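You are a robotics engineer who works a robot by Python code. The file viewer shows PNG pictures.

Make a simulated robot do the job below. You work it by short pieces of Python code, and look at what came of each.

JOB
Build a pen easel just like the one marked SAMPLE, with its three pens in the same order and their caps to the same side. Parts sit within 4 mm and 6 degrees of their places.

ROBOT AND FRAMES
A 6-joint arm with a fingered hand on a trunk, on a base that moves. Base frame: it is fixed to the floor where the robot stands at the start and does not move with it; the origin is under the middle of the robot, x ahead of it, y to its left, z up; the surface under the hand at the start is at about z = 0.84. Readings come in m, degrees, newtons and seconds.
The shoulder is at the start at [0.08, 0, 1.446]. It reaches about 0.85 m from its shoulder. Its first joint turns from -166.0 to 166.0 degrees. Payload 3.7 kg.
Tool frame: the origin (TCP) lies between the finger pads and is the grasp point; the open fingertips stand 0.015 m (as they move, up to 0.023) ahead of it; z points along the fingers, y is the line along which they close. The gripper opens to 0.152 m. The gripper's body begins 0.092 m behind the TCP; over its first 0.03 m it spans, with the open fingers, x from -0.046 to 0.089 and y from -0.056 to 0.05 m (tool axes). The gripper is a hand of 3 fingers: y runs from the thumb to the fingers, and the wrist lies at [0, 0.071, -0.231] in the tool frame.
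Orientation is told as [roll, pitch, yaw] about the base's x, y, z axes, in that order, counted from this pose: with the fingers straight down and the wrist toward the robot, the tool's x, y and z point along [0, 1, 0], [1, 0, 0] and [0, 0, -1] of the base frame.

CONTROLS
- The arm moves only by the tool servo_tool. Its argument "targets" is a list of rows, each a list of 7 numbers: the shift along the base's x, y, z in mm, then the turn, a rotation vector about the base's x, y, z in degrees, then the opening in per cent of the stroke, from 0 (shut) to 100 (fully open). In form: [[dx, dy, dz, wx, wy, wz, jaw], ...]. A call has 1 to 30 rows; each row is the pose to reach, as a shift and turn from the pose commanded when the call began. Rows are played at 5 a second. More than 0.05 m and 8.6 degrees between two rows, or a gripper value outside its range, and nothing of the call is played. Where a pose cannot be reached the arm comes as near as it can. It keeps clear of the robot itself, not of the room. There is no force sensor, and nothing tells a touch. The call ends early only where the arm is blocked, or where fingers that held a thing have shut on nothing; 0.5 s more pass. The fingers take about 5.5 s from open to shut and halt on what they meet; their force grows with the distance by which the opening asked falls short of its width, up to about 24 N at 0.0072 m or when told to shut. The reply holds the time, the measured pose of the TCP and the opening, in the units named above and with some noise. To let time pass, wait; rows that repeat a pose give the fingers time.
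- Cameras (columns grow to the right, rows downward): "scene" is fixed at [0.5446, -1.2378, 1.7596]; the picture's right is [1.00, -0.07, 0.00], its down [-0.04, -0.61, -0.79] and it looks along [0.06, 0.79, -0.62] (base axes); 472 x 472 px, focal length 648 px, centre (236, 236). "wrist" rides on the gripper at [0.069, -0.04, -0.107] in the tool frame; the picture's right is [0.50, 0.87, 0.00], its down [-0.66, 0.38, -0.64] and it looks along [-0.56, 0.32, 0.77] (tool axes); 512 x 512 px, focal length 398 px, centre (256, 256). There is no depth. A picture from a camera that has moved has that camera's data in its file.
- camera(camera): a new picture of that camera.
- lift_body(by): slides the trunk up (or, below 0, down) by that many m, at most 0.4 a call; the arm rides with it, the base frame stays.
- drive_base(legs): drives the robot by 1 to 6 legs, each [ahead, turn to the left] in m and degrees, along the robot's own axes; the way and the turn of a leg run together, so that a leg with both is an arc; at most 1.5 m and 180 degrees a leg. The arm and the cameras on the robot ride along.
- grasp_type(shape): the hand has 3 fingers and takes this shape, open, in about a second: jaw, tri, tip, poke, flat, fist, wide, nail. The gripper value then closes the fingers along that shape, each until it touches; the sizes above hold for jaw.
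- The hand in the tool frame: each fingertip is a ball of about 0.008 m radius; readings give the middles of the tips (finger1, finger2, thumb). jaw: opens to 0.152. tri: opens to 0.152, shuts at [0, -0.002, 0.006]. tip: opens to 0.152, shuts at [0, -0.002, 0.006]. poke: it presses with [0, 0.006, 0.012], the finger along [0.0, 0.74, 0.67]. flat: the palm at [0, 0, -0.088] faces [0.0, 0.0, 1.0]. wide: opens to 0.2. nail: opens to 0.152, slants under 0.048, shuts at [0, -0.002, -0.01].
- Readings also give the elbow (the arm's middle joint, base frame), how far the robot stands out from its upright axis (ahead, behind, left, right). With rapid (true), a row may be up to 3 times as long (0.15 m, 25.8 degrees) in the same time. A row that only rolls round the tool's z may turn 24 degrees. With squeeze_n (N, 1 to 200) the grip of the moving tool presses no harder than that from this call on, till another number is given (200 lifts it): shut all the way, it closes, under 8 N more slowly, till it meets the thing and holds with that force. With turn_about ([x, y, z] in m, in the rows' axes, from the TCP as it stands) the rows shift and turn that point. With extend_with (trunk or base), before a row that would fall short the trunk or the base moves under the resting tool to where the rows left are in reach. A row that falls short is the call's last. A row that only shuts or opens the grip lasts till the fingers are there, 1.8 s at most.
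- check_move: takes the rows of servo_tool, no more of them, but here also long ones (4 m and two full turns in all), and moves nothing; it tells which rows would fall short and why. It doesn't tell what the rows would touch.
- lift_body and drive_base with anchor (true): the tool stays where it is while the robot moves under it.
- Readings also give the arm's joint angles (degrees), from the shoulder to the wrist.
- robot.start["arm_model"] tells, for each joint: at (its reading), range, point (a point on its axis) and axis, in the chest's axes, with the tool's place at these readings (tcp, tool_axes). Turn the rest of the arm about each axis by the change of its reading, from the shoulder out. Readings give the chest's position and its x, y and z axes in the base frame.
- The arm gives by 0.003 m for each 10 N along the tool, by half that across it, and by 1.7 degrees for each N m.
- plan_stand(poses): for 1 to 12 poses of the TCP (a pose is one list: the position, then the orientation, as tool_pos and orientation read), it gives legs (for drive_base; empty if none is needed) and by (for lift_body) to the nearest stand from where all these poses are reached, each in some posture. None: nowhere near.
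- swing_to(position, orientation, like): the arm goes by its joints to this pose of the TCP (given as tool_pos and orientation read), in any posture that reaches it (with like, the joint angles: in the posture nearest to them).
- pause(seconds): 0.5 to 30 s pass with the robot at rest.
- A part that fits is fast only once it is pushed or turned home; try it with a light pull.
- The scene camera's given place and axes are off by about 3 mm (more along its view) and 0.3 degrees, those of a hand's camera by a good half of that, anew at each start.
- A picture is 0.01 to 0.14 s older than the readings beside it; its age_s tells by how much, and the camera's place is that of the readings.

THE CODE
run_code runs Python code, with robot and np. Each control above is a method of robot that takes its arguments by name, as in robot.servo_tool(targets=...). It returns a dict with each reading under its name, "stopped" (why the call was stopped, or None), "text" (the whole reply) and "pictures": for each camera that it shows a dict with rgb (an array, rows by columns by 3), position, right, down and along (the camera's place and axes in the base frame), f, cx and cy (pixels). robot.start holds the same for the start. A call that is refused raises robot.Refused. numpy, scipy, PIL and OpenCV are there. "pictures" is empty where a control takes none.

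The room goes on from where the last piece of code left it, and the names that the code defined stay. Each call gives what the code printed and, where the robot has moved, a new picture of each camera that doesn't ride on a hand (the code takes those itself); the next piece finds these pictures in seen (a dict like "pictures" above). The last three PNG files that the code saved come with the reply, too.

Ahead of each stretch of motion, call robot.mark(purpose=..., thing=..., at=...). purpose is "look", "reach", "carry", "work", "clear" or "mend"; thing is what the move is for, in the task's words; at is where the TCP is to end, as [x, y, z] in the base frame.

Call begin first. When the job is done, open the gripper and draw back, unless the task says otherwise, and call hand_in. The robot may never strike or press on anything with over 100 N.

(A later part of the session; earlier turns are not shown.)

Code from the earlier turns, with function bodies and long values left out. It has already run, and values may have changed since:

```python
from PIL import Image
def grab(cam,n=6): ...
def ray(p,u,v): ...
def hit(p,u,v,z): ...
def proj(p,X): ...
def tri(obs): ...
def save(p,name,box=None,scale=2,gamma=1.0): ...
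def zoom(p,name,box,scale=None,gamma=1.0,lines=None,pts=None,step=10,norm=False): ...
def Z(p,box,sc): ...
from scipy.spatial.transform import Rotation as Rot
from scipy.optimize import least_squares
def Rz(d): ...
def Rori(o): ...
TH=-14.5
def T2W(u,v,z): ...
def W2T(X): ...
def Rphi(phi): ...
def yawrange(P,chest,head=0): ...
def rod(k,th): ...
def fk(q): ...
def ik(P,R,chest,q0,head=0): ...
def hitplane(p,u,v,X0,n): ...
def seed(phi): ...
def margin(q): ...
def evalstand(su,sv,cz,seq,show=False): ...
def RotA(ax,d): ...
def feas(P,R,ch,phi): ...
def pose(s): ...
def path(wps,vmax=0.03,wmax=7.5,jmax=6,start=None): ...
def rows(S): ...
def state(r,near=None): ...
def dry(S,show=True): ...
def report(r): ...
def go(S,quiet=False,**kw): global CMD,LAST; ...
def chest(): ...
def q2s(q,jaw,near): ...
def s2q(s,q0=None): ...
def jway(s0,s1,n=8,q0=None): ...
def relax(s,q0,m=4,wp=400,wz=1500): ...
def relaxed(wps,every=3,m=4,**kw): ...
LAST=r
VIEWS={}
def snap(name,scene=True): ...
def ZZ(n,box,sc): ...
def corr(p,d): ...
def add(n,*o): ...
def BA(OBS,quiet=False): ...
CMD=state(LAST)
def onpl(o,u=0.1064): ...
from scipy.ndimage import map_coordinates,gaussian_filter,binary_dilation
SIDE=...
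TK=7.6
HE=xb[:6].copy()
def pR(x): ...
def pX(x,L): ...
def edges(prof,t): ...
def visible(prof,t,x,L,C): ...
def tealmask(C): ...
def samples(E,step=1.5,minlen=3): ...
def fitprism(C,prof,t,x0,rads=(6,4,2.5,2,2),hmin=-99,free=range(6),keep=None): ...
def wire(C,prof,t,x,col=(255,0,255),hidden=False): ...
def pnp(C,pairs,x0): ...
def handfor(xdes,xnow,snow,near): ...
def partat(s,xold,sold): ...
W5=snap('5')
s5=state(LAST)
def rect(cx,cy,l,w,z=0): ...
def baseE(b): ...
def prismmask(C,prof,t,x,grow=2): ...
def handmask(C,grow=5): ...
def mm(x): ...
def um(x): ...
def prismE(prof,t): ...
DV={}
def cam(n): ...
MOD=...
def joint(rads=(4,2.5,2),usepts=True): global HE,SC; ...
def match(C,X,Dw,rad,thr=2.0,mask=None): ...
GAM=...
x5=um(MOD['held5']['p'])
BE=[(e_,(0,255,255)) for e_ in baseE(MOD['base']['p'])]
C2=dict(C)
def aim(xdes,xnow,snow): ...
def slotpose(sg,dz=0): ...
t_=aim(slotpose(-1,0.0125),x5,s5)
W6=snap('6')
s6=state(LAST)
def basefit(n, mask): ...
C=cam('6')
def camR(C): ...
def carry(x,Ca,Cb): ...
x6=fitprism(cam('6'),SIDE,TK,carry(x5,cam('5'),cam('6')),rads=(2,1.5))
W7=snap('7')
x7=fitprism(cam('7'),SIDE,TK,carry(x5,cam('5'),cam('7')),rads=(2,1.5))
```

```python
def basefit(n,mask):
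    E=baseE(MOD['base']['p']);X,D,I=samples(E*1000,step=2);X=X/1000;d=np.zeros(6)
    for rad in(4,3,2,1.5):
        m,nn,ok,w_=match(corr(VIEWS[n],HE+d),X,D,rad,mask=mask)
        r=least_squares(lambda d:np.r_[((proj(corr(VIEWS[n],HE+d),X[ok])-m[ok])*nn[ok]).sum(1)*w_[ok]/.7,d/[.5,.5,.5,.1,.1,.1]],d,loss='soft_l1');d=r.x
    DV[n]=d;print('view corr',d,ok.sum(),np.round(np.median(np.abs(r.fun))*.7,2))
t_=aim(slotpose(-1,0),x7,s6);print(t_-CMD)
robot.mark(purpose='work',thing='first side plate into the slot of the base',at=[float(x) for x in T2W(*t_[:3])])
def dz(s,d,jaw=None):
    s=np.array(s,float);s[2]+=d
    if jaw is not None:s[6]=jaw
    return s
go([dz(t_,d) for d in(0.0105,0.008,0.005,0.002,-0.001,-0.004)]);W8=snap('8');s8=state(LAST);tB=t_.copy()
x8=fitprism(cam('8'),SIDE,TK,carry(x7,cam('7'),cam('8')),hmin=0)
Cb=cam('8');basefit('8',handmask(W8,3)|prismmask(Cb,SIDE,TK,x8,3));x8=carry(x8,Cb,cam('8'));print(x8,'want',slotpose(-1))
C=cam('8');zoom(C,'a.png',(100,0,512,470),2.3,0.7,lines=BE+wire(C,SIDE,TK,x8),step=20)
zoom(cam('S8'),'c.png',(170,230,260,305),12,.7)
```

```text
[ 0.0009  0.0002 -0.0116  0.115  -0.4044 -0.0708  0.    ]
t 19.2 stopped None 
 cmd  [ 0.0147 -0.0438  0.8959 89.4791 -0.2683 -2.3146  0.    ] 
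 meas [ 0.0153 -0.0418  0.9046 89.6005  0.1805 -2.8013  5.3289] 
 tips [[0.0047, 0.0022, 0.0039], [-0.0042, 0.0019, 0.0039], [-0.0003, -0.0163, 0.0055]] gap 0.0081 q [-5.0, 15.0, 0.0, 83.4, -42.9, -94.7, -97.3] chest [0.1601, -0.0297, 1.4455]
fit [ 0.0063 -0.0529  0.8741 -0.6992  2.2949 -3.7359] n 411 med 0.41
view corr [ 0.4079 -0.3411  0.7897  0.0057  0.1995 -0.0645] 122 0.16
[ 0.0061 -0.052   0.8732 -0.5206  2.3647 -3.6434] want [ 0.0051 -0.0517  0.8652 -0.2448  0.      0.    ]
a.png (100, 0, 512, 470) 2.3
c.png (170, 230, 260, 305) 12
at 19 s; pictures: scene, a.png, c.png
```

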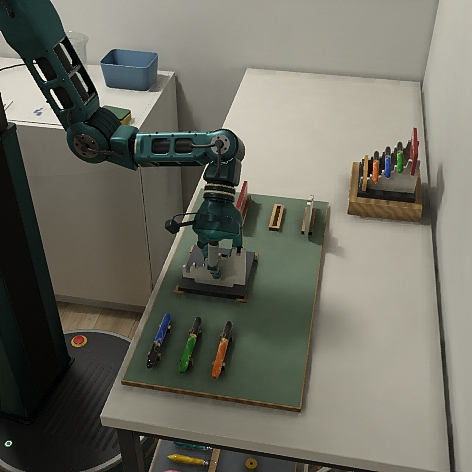

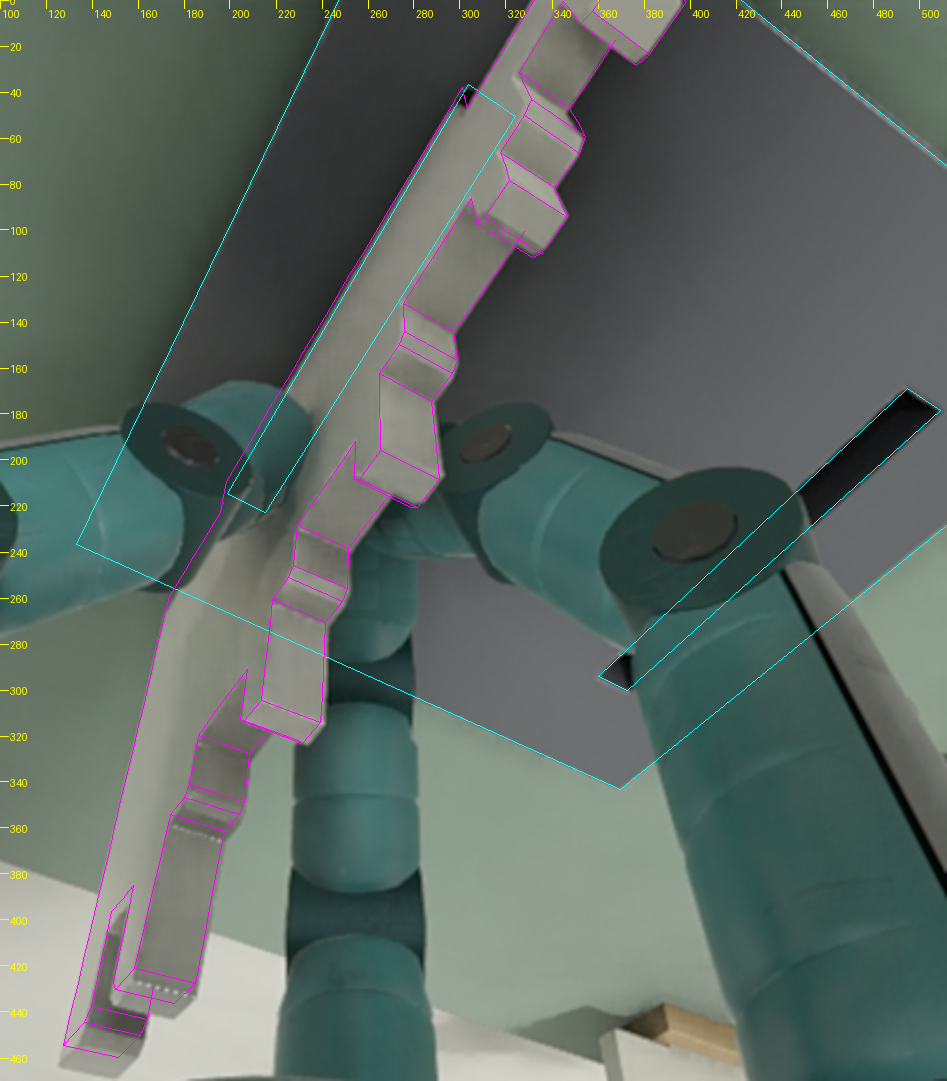

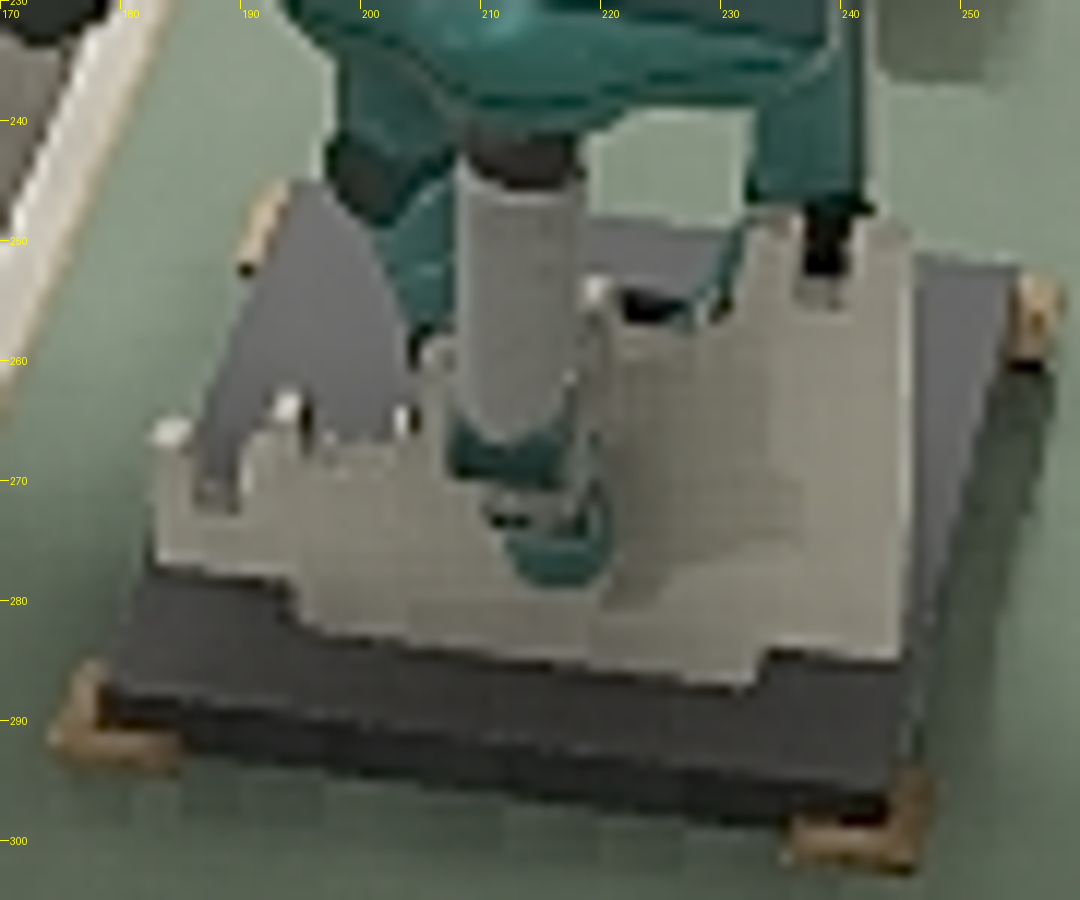

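```python
def score(C,prof,t,x,hmin=-99):
    L,D,_=samples(edges(prof,t));v=visible(prof,t,x,L,C)&(L[:,2]>=hmin);L,D=L[v],D[v]
    m,n,ok,w_=match(C,pX(x,L),D@pR(x).T,2);er=((proj(C,pX(x,L))-m)*n).sum(1)
    return (ok*w_*np.exp(-.5*(er/.7)**2)).sum()
import io,contextlib
def multifit(C,prof,t,x0,n=10,sd=(.001,.001,.001,.5,1.5,1.5),hmin=-99,**kw):
    rs=np.random.RandomState(0);best=(-1,x0)
    for i in range(n):
        xi=(best[1] if i%2 else np.array(x0))+(rs.randn(6)*sd if i else 0)
        with contextlib.redirect_stdout(io.StringIO()): x=fitprism(C,prof,t,xi,hmin=hmin,rads=(8,5,3,2,1.5) if i else (3,2,1.5),**kw)
        s_=score(C,prof,t,x,hmin)
        if s_>best[0]:best=(s_,x)
    print('multifit',round(best[0]),np.round(mm(best[1]),2));return best[1]
x8=multifit(cam('8'),SIDE,TK,x8,hmin=0)
C=cam('8');zoom(C,'a.png',(100,0,420,480),2.3,0.7,lines=BE+wire(C,SIDE,TK,x8),step=20)
im=Image.new('RGB',(1500,700))
for i,n in enumerate('578'):
    zoom(cam(n),'t.png',(275,20,325,90),10,0.6);im.paste(Image.open('t.png'),(500*i,0))
im.save('b.png')
for n,x in(('7',x7),('8',x8)):
    print(n,[np.round(W2T(pX(x,L))*1000,2) for L in([-40,-TK/2,-10],[40,-TK/2,-10],[-40,TK/2,-10],[40,TK/2,-10])])
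print([np.round(W2T(e_[0])*1000,2) for e_ in baseE(MOD['base']['p'])[8:]])
```

```text
multifit 298 [  6.96 -51.77 874.65  -0.33   0.37  -3.08]
a.png (100, 0, 420, 480) 2.3
t.png (275, 20, 325, 90) 10
t.png (275, 20, 325, 90) 10
t.png (275, 20, 325, 90) 10
7 [array([-35.47, -55.38, 866.45]), array([ 44.53, -55.86, 867.02]), array([-35.42, -47.78, 866.46]), array([ 44.57, -48.26, 867.03])]
8 [array([-33.12, -55.87, 865.13]), array([ 46.87, -56.34, 864.61]), array([-33.08, -48.28, 864.72]), array([ 46.91, -48.75, 864.2 ])]
[array([-35.2 , -55.57, 865.21]), array([ 45.82, -55.92, 865.21]), array([ 45.86, -47.78, 865.21]), array([-35.16, -47.43, 865.21])]
at 19 s; pictures: a.png, t.png, b.png
```

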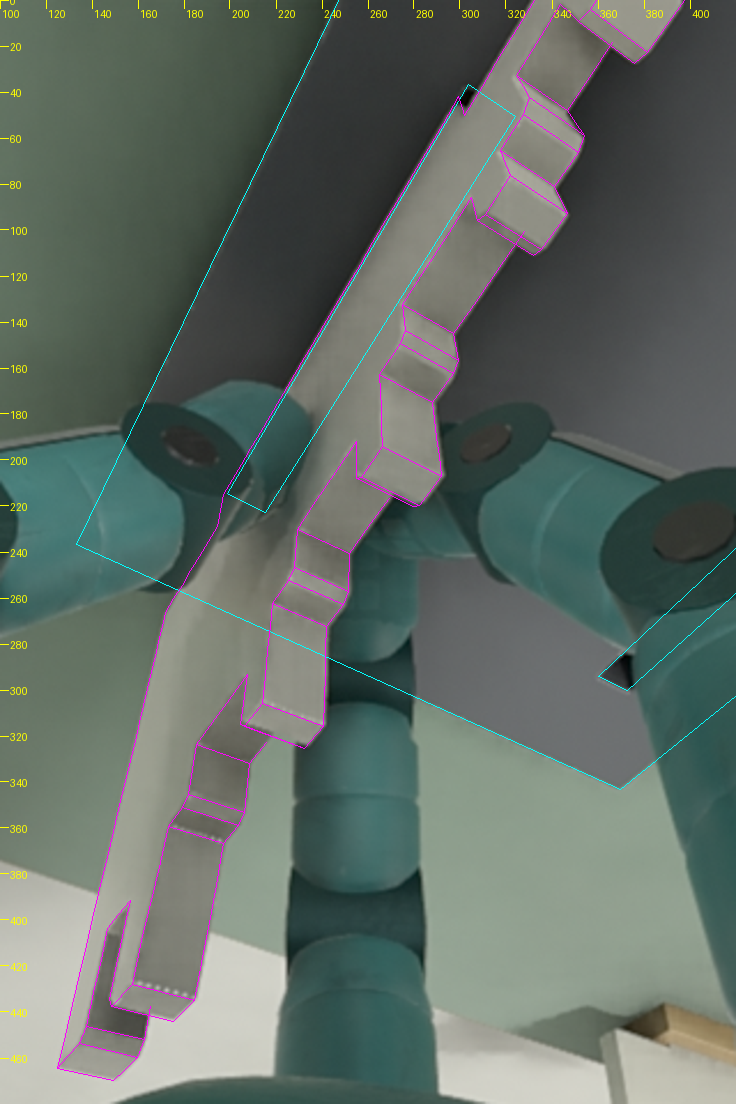

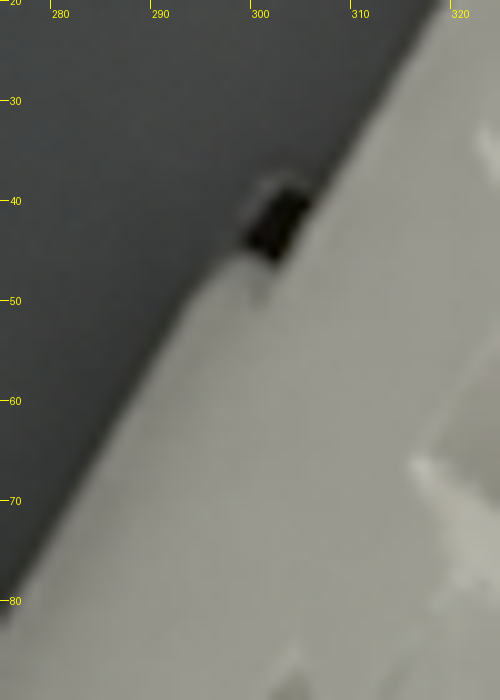

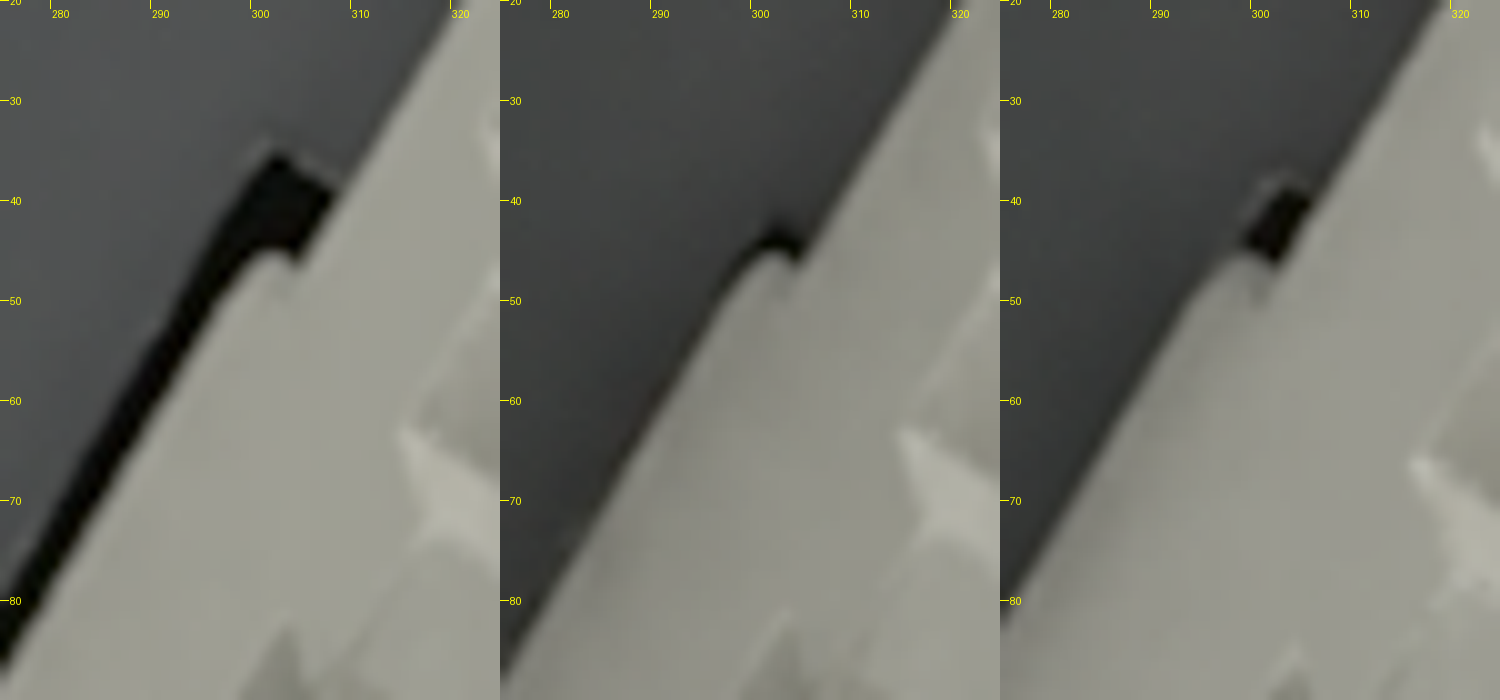

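```python
robot.mark(purpose='mend',thing='first side plate into the slot of the base',at=[float(x) for x in T2W(*tB[:3])])
t_=CMD.copy();t_[2]=0.907;t1=dz(CMD,0.007);t_[0]-=0.001;t_[1]+=0.0004
go([t1,t_])
NV=8
def track(xp,npv,prof=SIDE,hmin=-99,extra=None,show=True):
    global NV
    NV+=1;n=str(NV);W=snap(n);Cb=cam(n)
    x=multifit(Cb,prof,TK,carry(xp,cam(npv),Cb),n=6,hmin=hmin)
    mask=handmask(W,3)|prismmask(Cb,prof,TK,x,3)
    for pr,xe in extra or []: mask|=prismmask(Cb,pr,TK,xe,5)
    basefit(n,mask);x=carry(x,Cb,cam(n));print('view',n,'part',np.round(mm(x),2))
    if show:
        C=cam(n);zoom(C,'a.png',(60,0,512,490),2.2,0.7,lines=BE+wire(C,prof,TK,x),step=20)
    return x,n
x9,n9=track(x8,'8');s9=state(LAST)
print([np.round(W2T(pX(x9,L))*1000,2) for L in([-40,-TK/2,-10],[40,-TK/2,-10],[-40,TK/2,-10],[40,TK/2,-10])])
zoom(cam(n9),'b.png',(205,20,325,180),7,0.55)
```

```text
t 20.1 stopped None 
 cmd  [ 0.0137 -0.0434  0.907  89.4791 -0.2683 -2.3146  0.    ] 
 meas [ 0.0141 -0.0422  0.9076 89.5004 -0.1201 -2.299   5.    ] 
 tips [[0.0047, 0.0022, 0.0039], [-0.0042, 0.0019, 0.0039], [-0.0003, -0.0163, 0.0055]] gap 0.0076 q [-4.8, 14.6, 0.0, 85.2, -42.6, -95.7, -98.5] chest [0.1612, -0.0307, 1.4456]
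multifit 336 [  3.27 -53.   876.74   0.06   2.    -1.42]
view corr [ 0.4272  0.168   1.1312 -0.1114 -0.0576  0.033 ] 127 0.12
view 9 part [  4.09 -52.21 876.08   0.     1.89  -1.38]
a.png (60, 0, 512, 490) 2.2
[array([-36.22, -56.25, 867.5 ]), array([ 43.74, -56.25, 864.86]), array([-36.22, -48.65, 867.32]), array([ 43.74, -48.65, 864.67])]
b.png (205, 20, 325, 180) 7
at 20 s; pictures: scene, a.png, b.png
```

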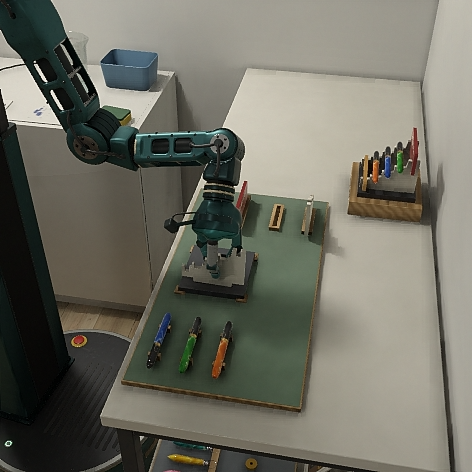

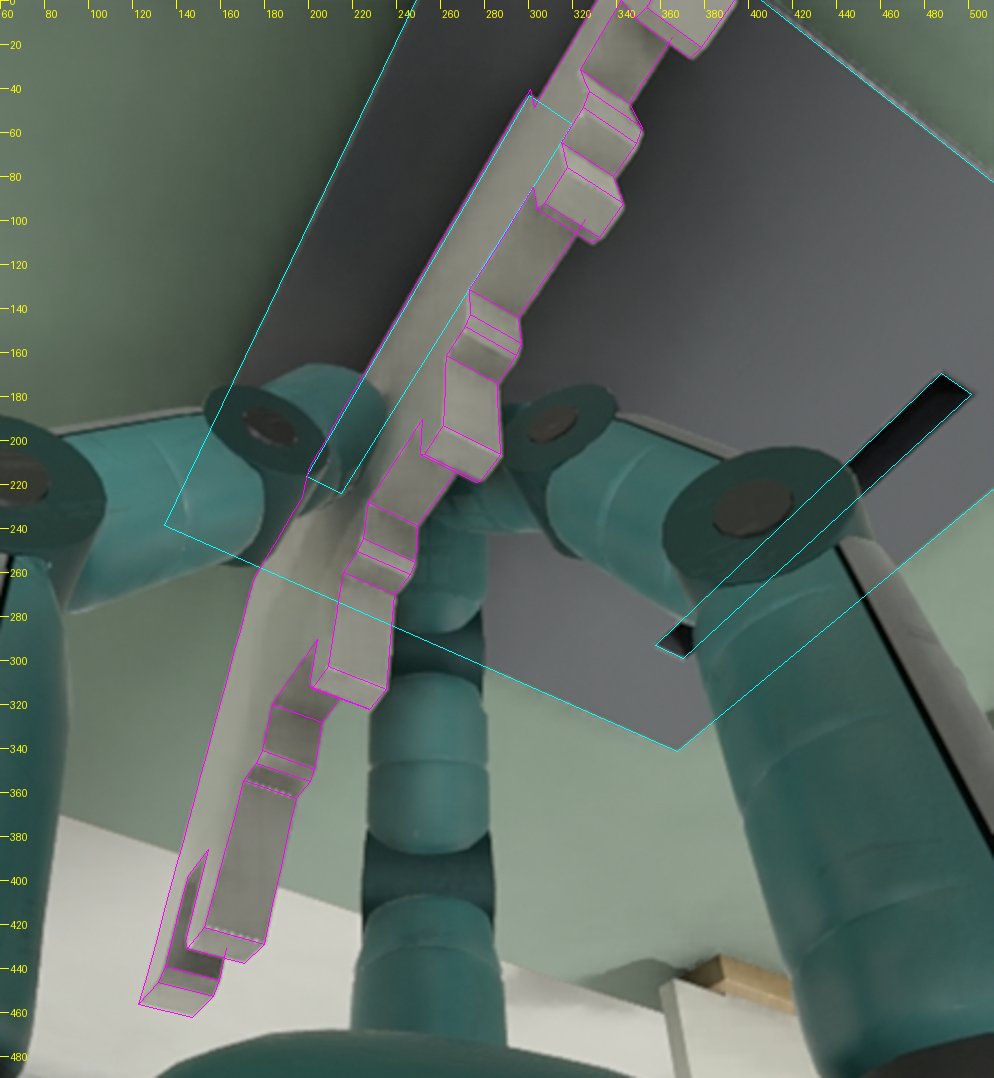

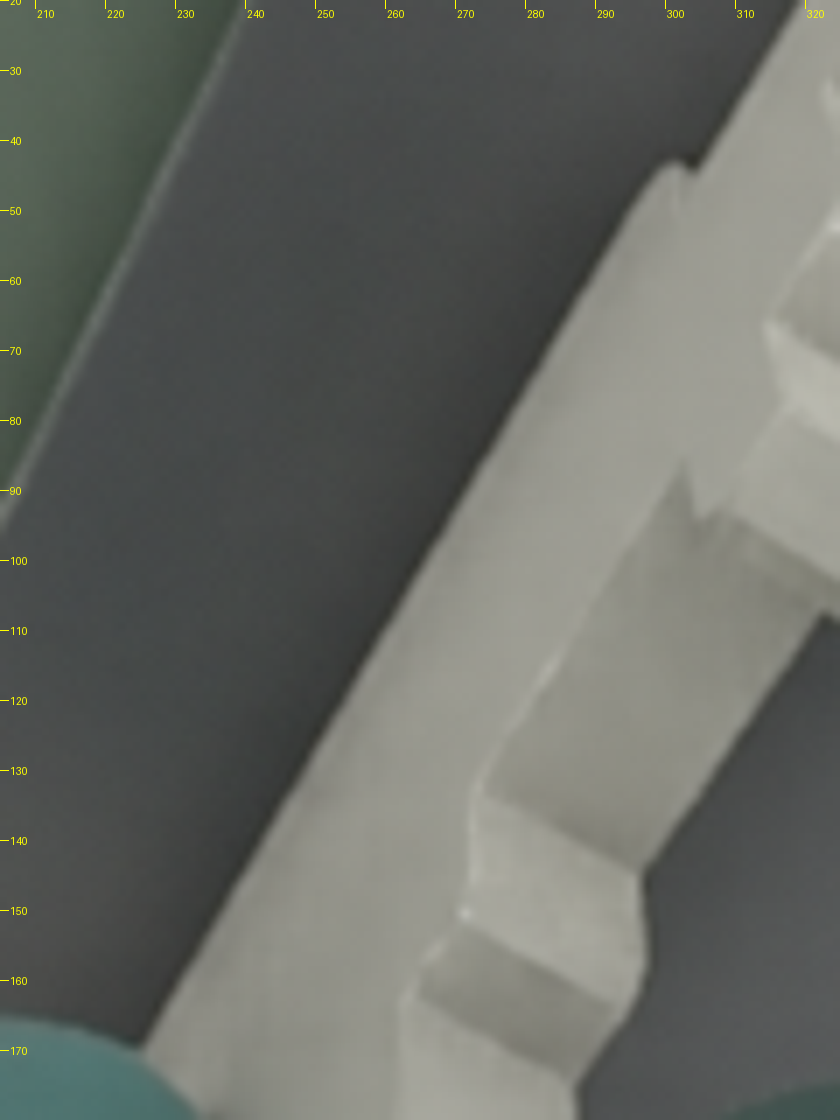

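```python
def tabpose(sg,dzb,pitch=0,lean=0,du=0,dv=0):
    x=slotpose(sg);x[4]=pitch;x[5]=lean;want=x[:3]+[du,dv,dzb];x[:3]+=want-W2T(pX(x,[0,0,-10]));return x
def corners(x): print([np.round(W2T(pX(x,L))*1000,2).tolist() for L in([-40,-TK/2,-10],[40,-TK/2,-10],[-40,TK/2,-10],[40,TK/2,-10])])
t_=aim(tabpose(-1,0.0007,1.0,-0.7,0.0001,0.0002),x9,s9);print(t_-CMD)
go([t_])
x10,n10=track(x9,n9);s10=state(LAST);corners(x10)
zoom(cam(n10),'b.png',(205,20,325,180),7,0.55)
```

```text
[ 0.0009  0.0004  0.0001 -0.2925  0.885   0.6782  0.    ]
t 20.5 stopped None 
 cmd  [ 0.0146 -0.0429  0.9071 89.1866  0.6167 -1.6364  0.    ] 
 meas [ 0.0155 -0.0424  0.9074 89.6001  0.6881 -1.7048  4.9342] 
 tips [[0.0047, 0.0022, 0.0039], [-0.0039, 0.0031, 0.0041], [-0.0003, -0.0163, 0.0055]] gap 0.0075 q [-4.5, 14.3, 0.0, 85.7, -41.8, -95.1, -98.2] chest [0.1629, -0.0314, 1.4465]
multifit 331 [  6.02 -50.99 875.76   0.21   0.64  -0.5 ]
view corr [-0.3533  0.1517  0.1688 -0.0393 -0.0746  0.0149] 126 0.14
view 10 part [  6.56 -51.3  875.79   0.15   0.58  -0.52]
a.png (60, 0, 512, 490) 2.2
[[-33.53, -55.29, 866.23], [46.47, -55.09, 865.42], [-33.55, -47.69, 866.16], [46.45, -47.49, 865.35]]
b.png (205, 20, 325, 180) 7
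at 21 s; pictures: scene, a.png, b.png
```

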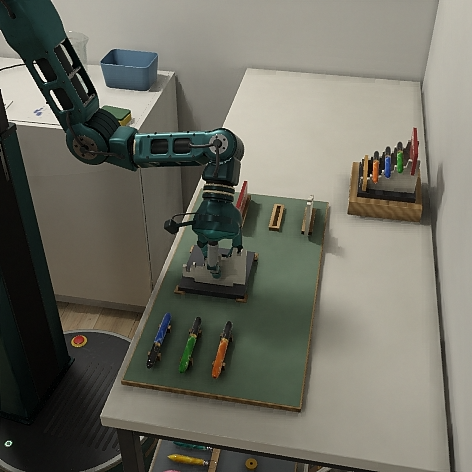

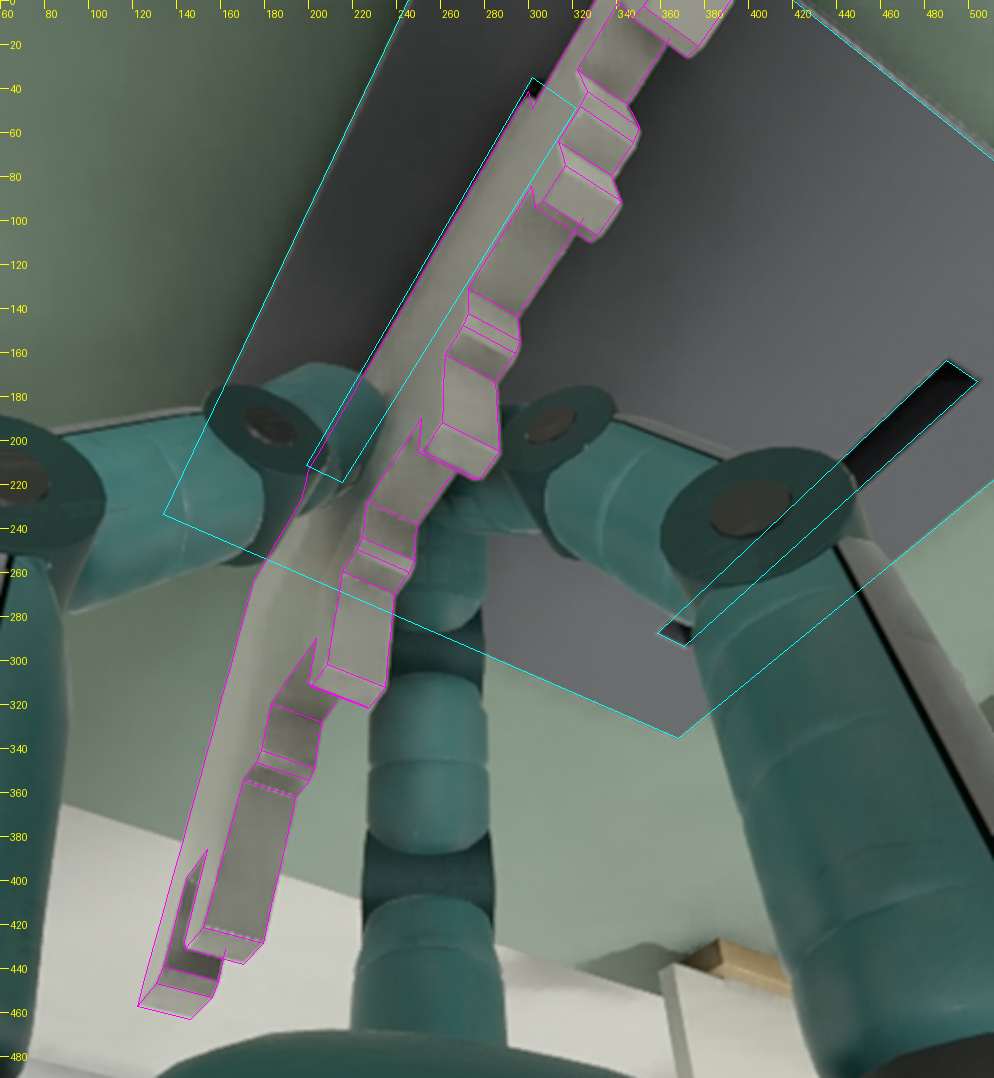

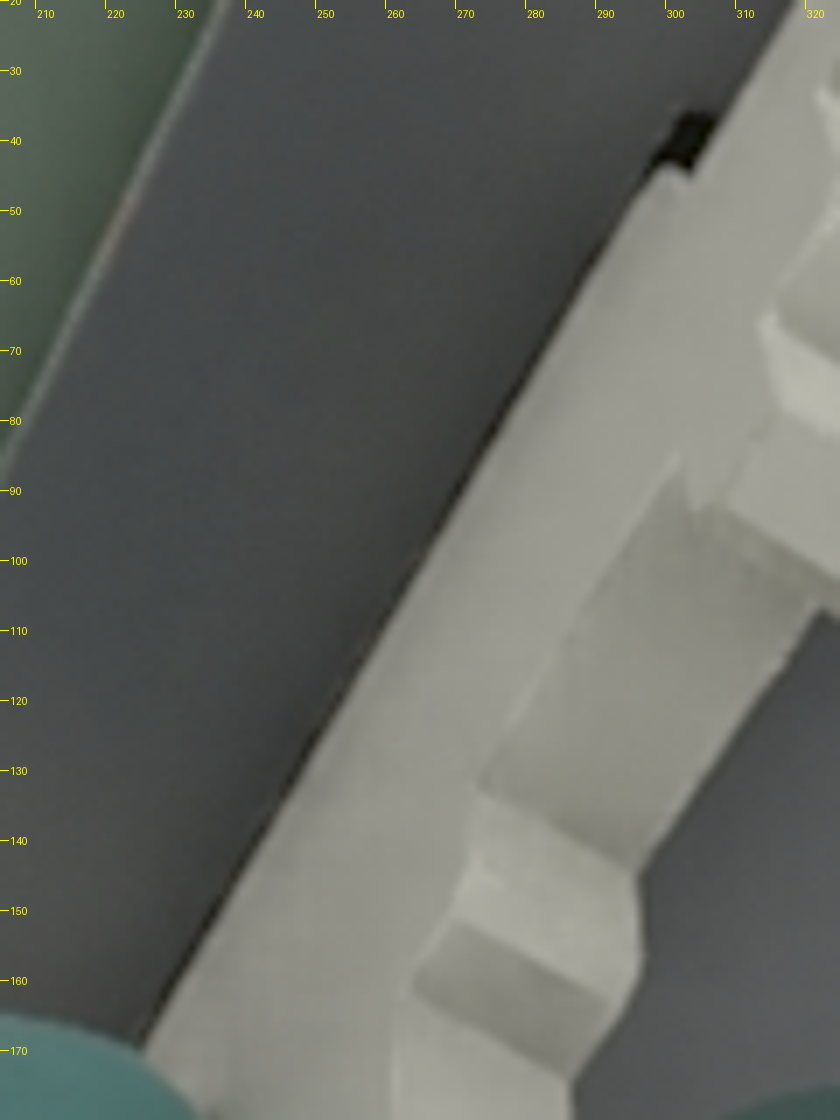

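```python
t_=aim(tabpose(-1,0.0002,0.5,-0.4,0.0002,0.0001),x10,s10);print(t_-CMD)
go([t_,dz(t_,-0.0012),dz(t_,-0.003)])
x11,n11=track(x10,n10,hmin=0);s11=state(LAST);corners(x11)
zoom(cam(n11),'b.png',(205,20,325,180),7,0.55)
```

```text
[-0.0011 -0.0003 -0.0003 -0.3949  0.0691  0.1166  0.    ]
t 21.5 stopped None 
 cmd  [ 0.0135 -0.0433  0.9037 88.7917  0.6859 -1.5199  0.    ] 
 meas [ 0.0131 -0.0438  0.9035 89.1003  0.6732 -1.7108  4.8684] 
 tips [[0.0047, 0.0022, 0.0039], [-0.0039, 0.0014, 0.0034], [-0.0003, -0.0163, 0.0055]] gap 0.0074 q [-4.3, 14.1, 0.0, 85.5, -41.8, -95.0, -97.7] chest [0.1629, -0.0311, 1.4466]
multifit 299 [  5.13 -52.67 873.85  -0.26   0.76  -0.51]
view corr [ 0.8    -0.0043  1.0713 -0.0542  0.0975 -0.0151] 124 0.12
view 11 part [  5.35 -51.38 873.05  -0.19   0.74  -0.43]
a.png (60, 0, 512, 490) 2.2
[[-34.79, -55.12, 863.6], [45.2, -55.39, 862.56], [-34.77, -47.52, 863.54], [45.23, -47.79, 862.51]]
b.png (205, 20, 325, 180) 7
at 22 s; pictures: scene, a.png, b.png
```

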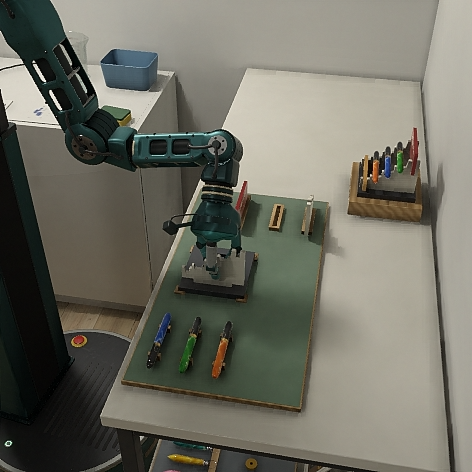

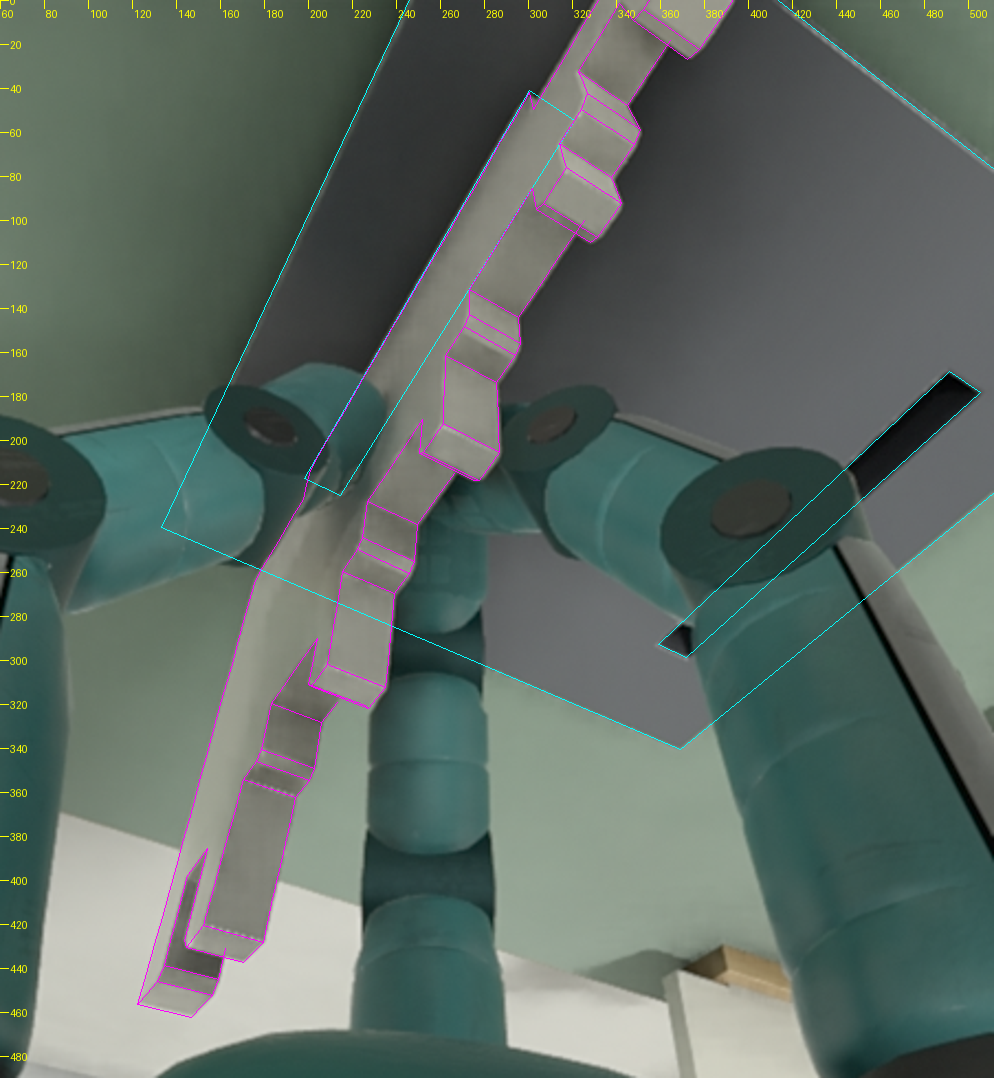

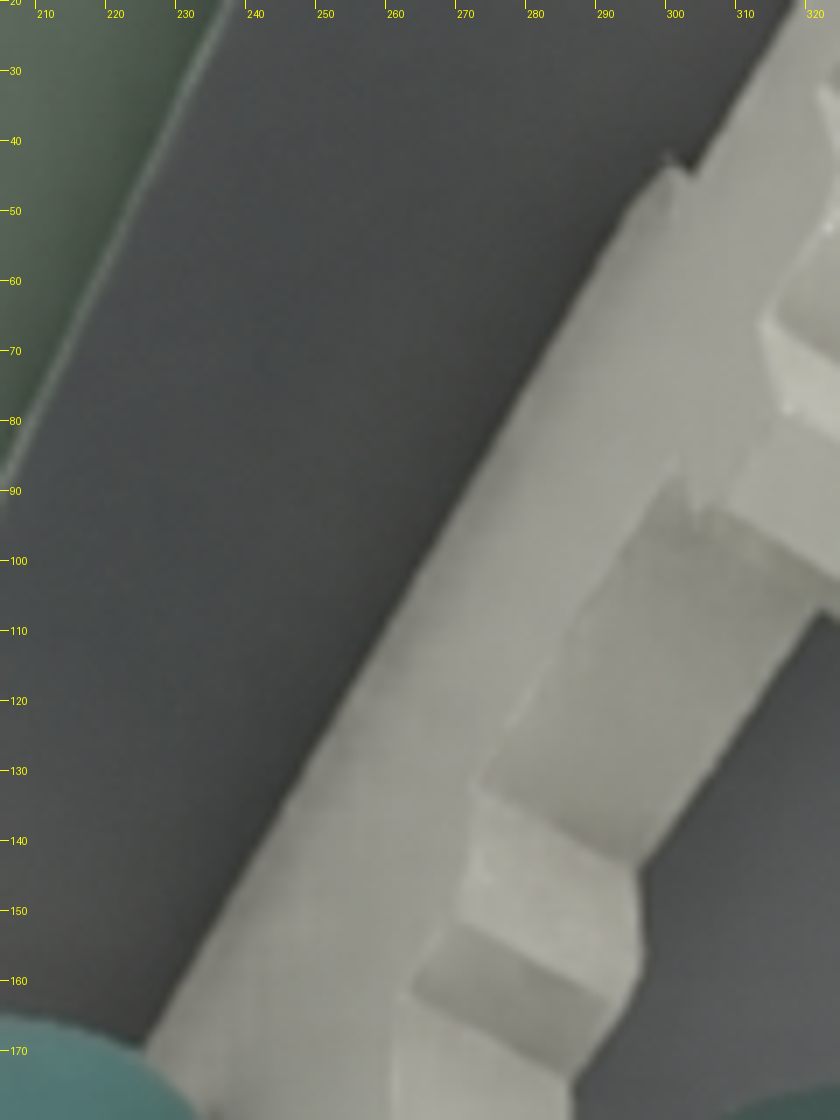

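```python
t_=aim(tabpose(-1,-0.010,0,0,0,0.0002),x11,s11);print(t_-CMD);tB=t_.copy()
robot.mark(purpose='work',thing='first side plate into the slot of the base',at=[float(x) for x in T2W(*t_[:3])])
go([dz((CMD+t_)/2,0.001),dz(t_,0.002),dz(t_,-0.001),dz(t_,-0.004)])
x12,n12=track(x11,n11,hmin=0);s12=state(LAST)
zoom(cam('S'+n12),'c.png',(170,230,260,305),12,.7)
```

```text
[-0.0006 -0.0003 -0.0077 -0.0789  0.7427  0.4275  0.    ]
t 22.5 stopped None 
 cmd  [ 0.0129 -0.0436  0.8921 88.7128  1.4286 -1.0924  0.    ] 
 meas [ 0.013  -0.0452  0.8957 89.0999  1.3841 -1.0219  4.9342] 
 tips [[0.0047, 0.0022, 0.0039], [-0.0039, 0.0014, 0.0034], [-0.0003, -0.0163, 0.0055]] gap 0.0075 q [-3.8, 13.6, 0.0, 84.4, -41.0, -92.9, -96.4] chest [0.163, -0.0321, 1.4455]
multifit 286 [  4.43 -52.78 865.08  -0.19  -0.43   0.03]
view corr [-0.0526  0.6237  0.6556  0.0611  0.079   0.0837] 116 0.18
view 12 part [  4.99 -52.24 864.91  -0.2   -0.32   0.1 ]
a.png (60, 0, 512, 490) 2.2
c.png (170, 230, 260, 305) 12
at 23 s; pictures: scene, a.png, c.png
```

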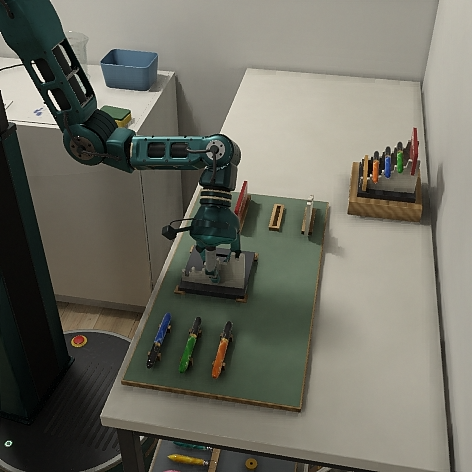

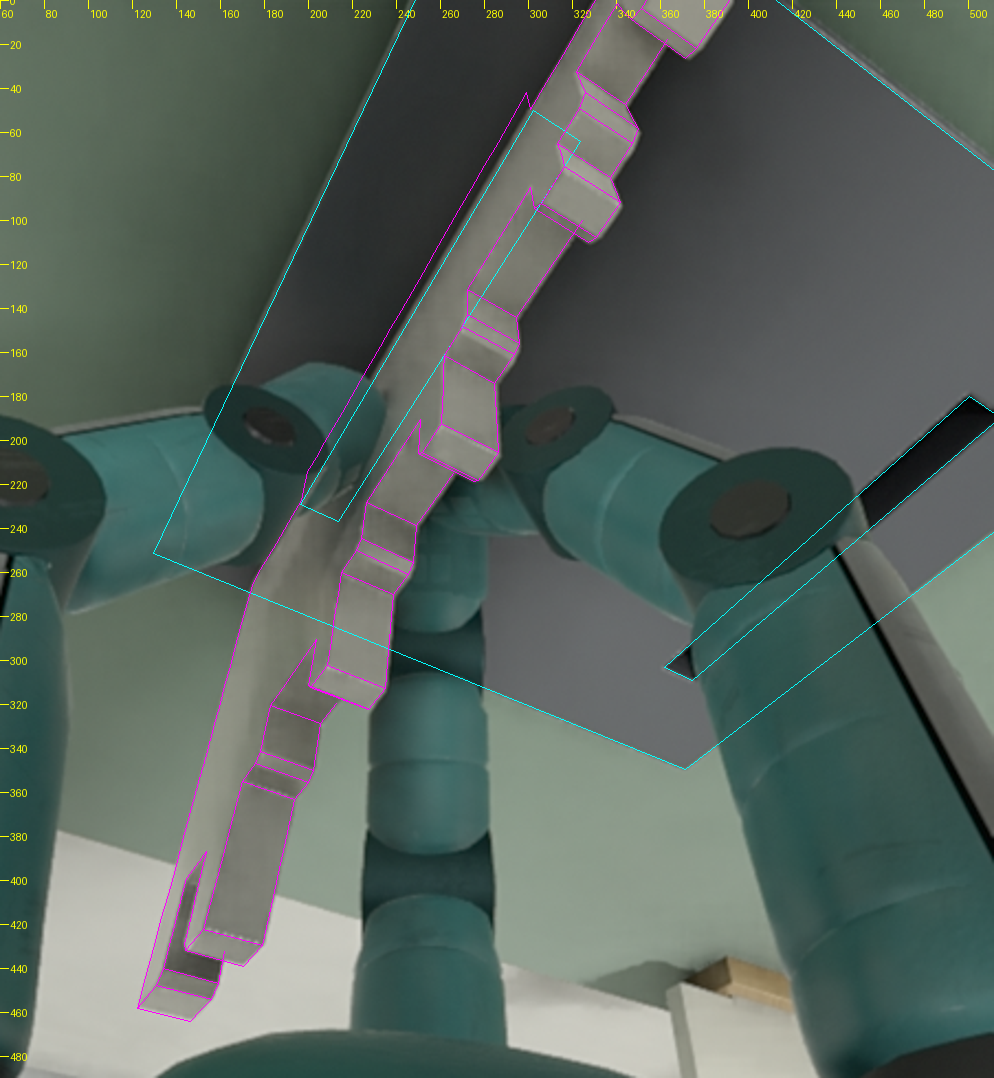

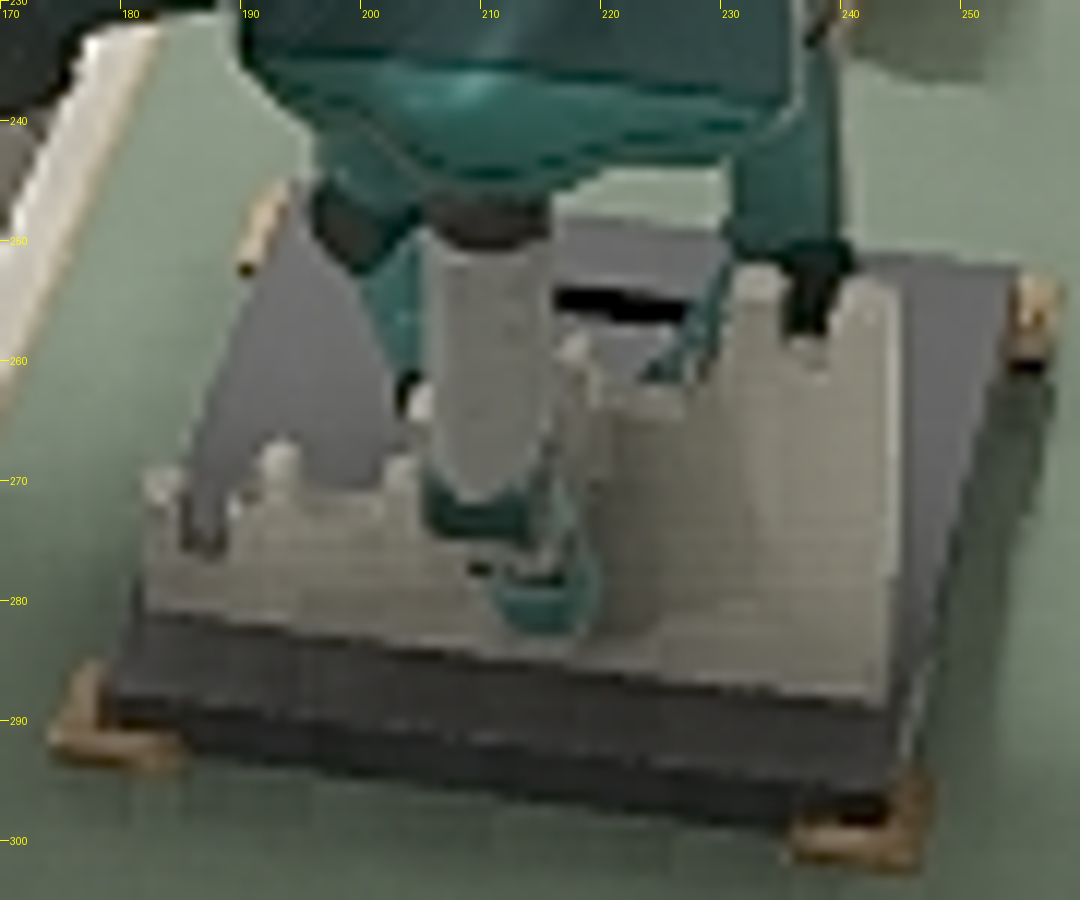

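```python
def fitbase(C,mask,b0=None,free=(0,1,2,3,4,5),rads=(5,4,3,2,1.5),prior=.05):
    b=MOD['base']['p'];E=np.array(rect(b[9],0,b[4],b[5])+rect(0,b[8]/2,b[6],b[7]));L,D,_=samples(E,2)
    x=np.r_[b[:3]/1000,b[3],0,0] if b0 is None else np.array(b0);sc=np.array([1e-3]*3+[1]*3);free=list(free)
    for rad in rads:
        m,n,ok,w_=match(C,pX(x,L),D@pR(x).T,rad,mask=mask)
        def upd(d): y=x.copy();y[free]+=d*sc[free];return y
        r=least_squares(lambda d:np.r_[((proj(C,pX(upd(d),L[ok]))-m[ok])*n[ok]).sum(1)*w_[ok],d*prior],np.zeros(len(free)),loss='soft_l1',f_scale=.5);x=upd(r.x)
    print('base',np.round(mm(x),2),ok.sum(),np.round(np.median(np.abs(r.fun)),2));return x
def rel(x,xb_): return np.round(np.r_[pR(xb_).T@(T2W(*x[:3])-T2W(*xb_[:3]))*1000,Rot.from_matrix(pR(xb_).T@pR(x)).as_euler('ZYX',degrees=True)],2)
C=cam(n12);xb12=fitbase(C,handmask(C,3)|prismmask(C,SIDE,TK,x12,3));print(rel(x12,xb12))
go([dz(tB,0),dz(tB,0.0022)])
x13,n13=track(x12,n12,hmin=0);C=cam(n13);xb13=fitbase(C,handmask(C,3)|prismmask(C,SIDE,TK,x13,3));print(rel(x13,xb13))
def strip(ns,box,scale,name,gamma=.7):
    ims=[]
    for n in ns:
        with contextlib.redirect_stdout(io.StringIO()): zoom(cam(n),'/tmp/t.png',box,scale,gamma)
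        ims.append(np.array(Image.open('/tmp/t.png')))
    Image.fromarray(np.hstack(ims)).save(name)
strip([n12,n13],(150,0,512,360),2,'b.png');strip(['S'+n12,'S'+n13],(170,235,260,305),8,'c.png')
```

```text
base [  5.51  -6.52 865.26  -0.23  -0.17  -0.18] 116 0.11
[ -0.34 -45.71  -0.49   0.02  -0.15   0.29]
t 23.3 stopped None 
 cmd  [ 0.0129 -0.0436  0.8983 88.7128  1.4286 -1.0924  0.    ] 
 meas [ 0.0129 -0.0436  0.8976 89.0999  1.4825 -1.1234  4.8684] 
 tips [[0.0047, 0.0022, 0.0039], [-0.0039, 0.0014, 0.0034], [-0.0003, -0.0163, 0.0055]] gap 0.0074 q [-3.8, 13.6, 0.0, 85.1, -41.0, -93.6, -97.0] chest [0.163, -0.0301, 1.4459]
multifit 292 [  4.19 -53.03 866.41  -0.04   0.3    0.28]
view corr [ 0.1677  1.0739 -0.0296  0.0114  0.1089  0.1196] 118 0.16
view 13 part [  4.6  -52.18 867.11  -0.06   0.39   0.42]
a.png (60, 0, 512, 490) 2.2
base [  5.51  -6.53 865.21  -0.23  -0.14  -0.12] 119 0.11
[ -0.73 -45.66   1.81   0.17   0.54   0.53]
at 23 s; pictures: scene, b.png, t.png, c.png
```

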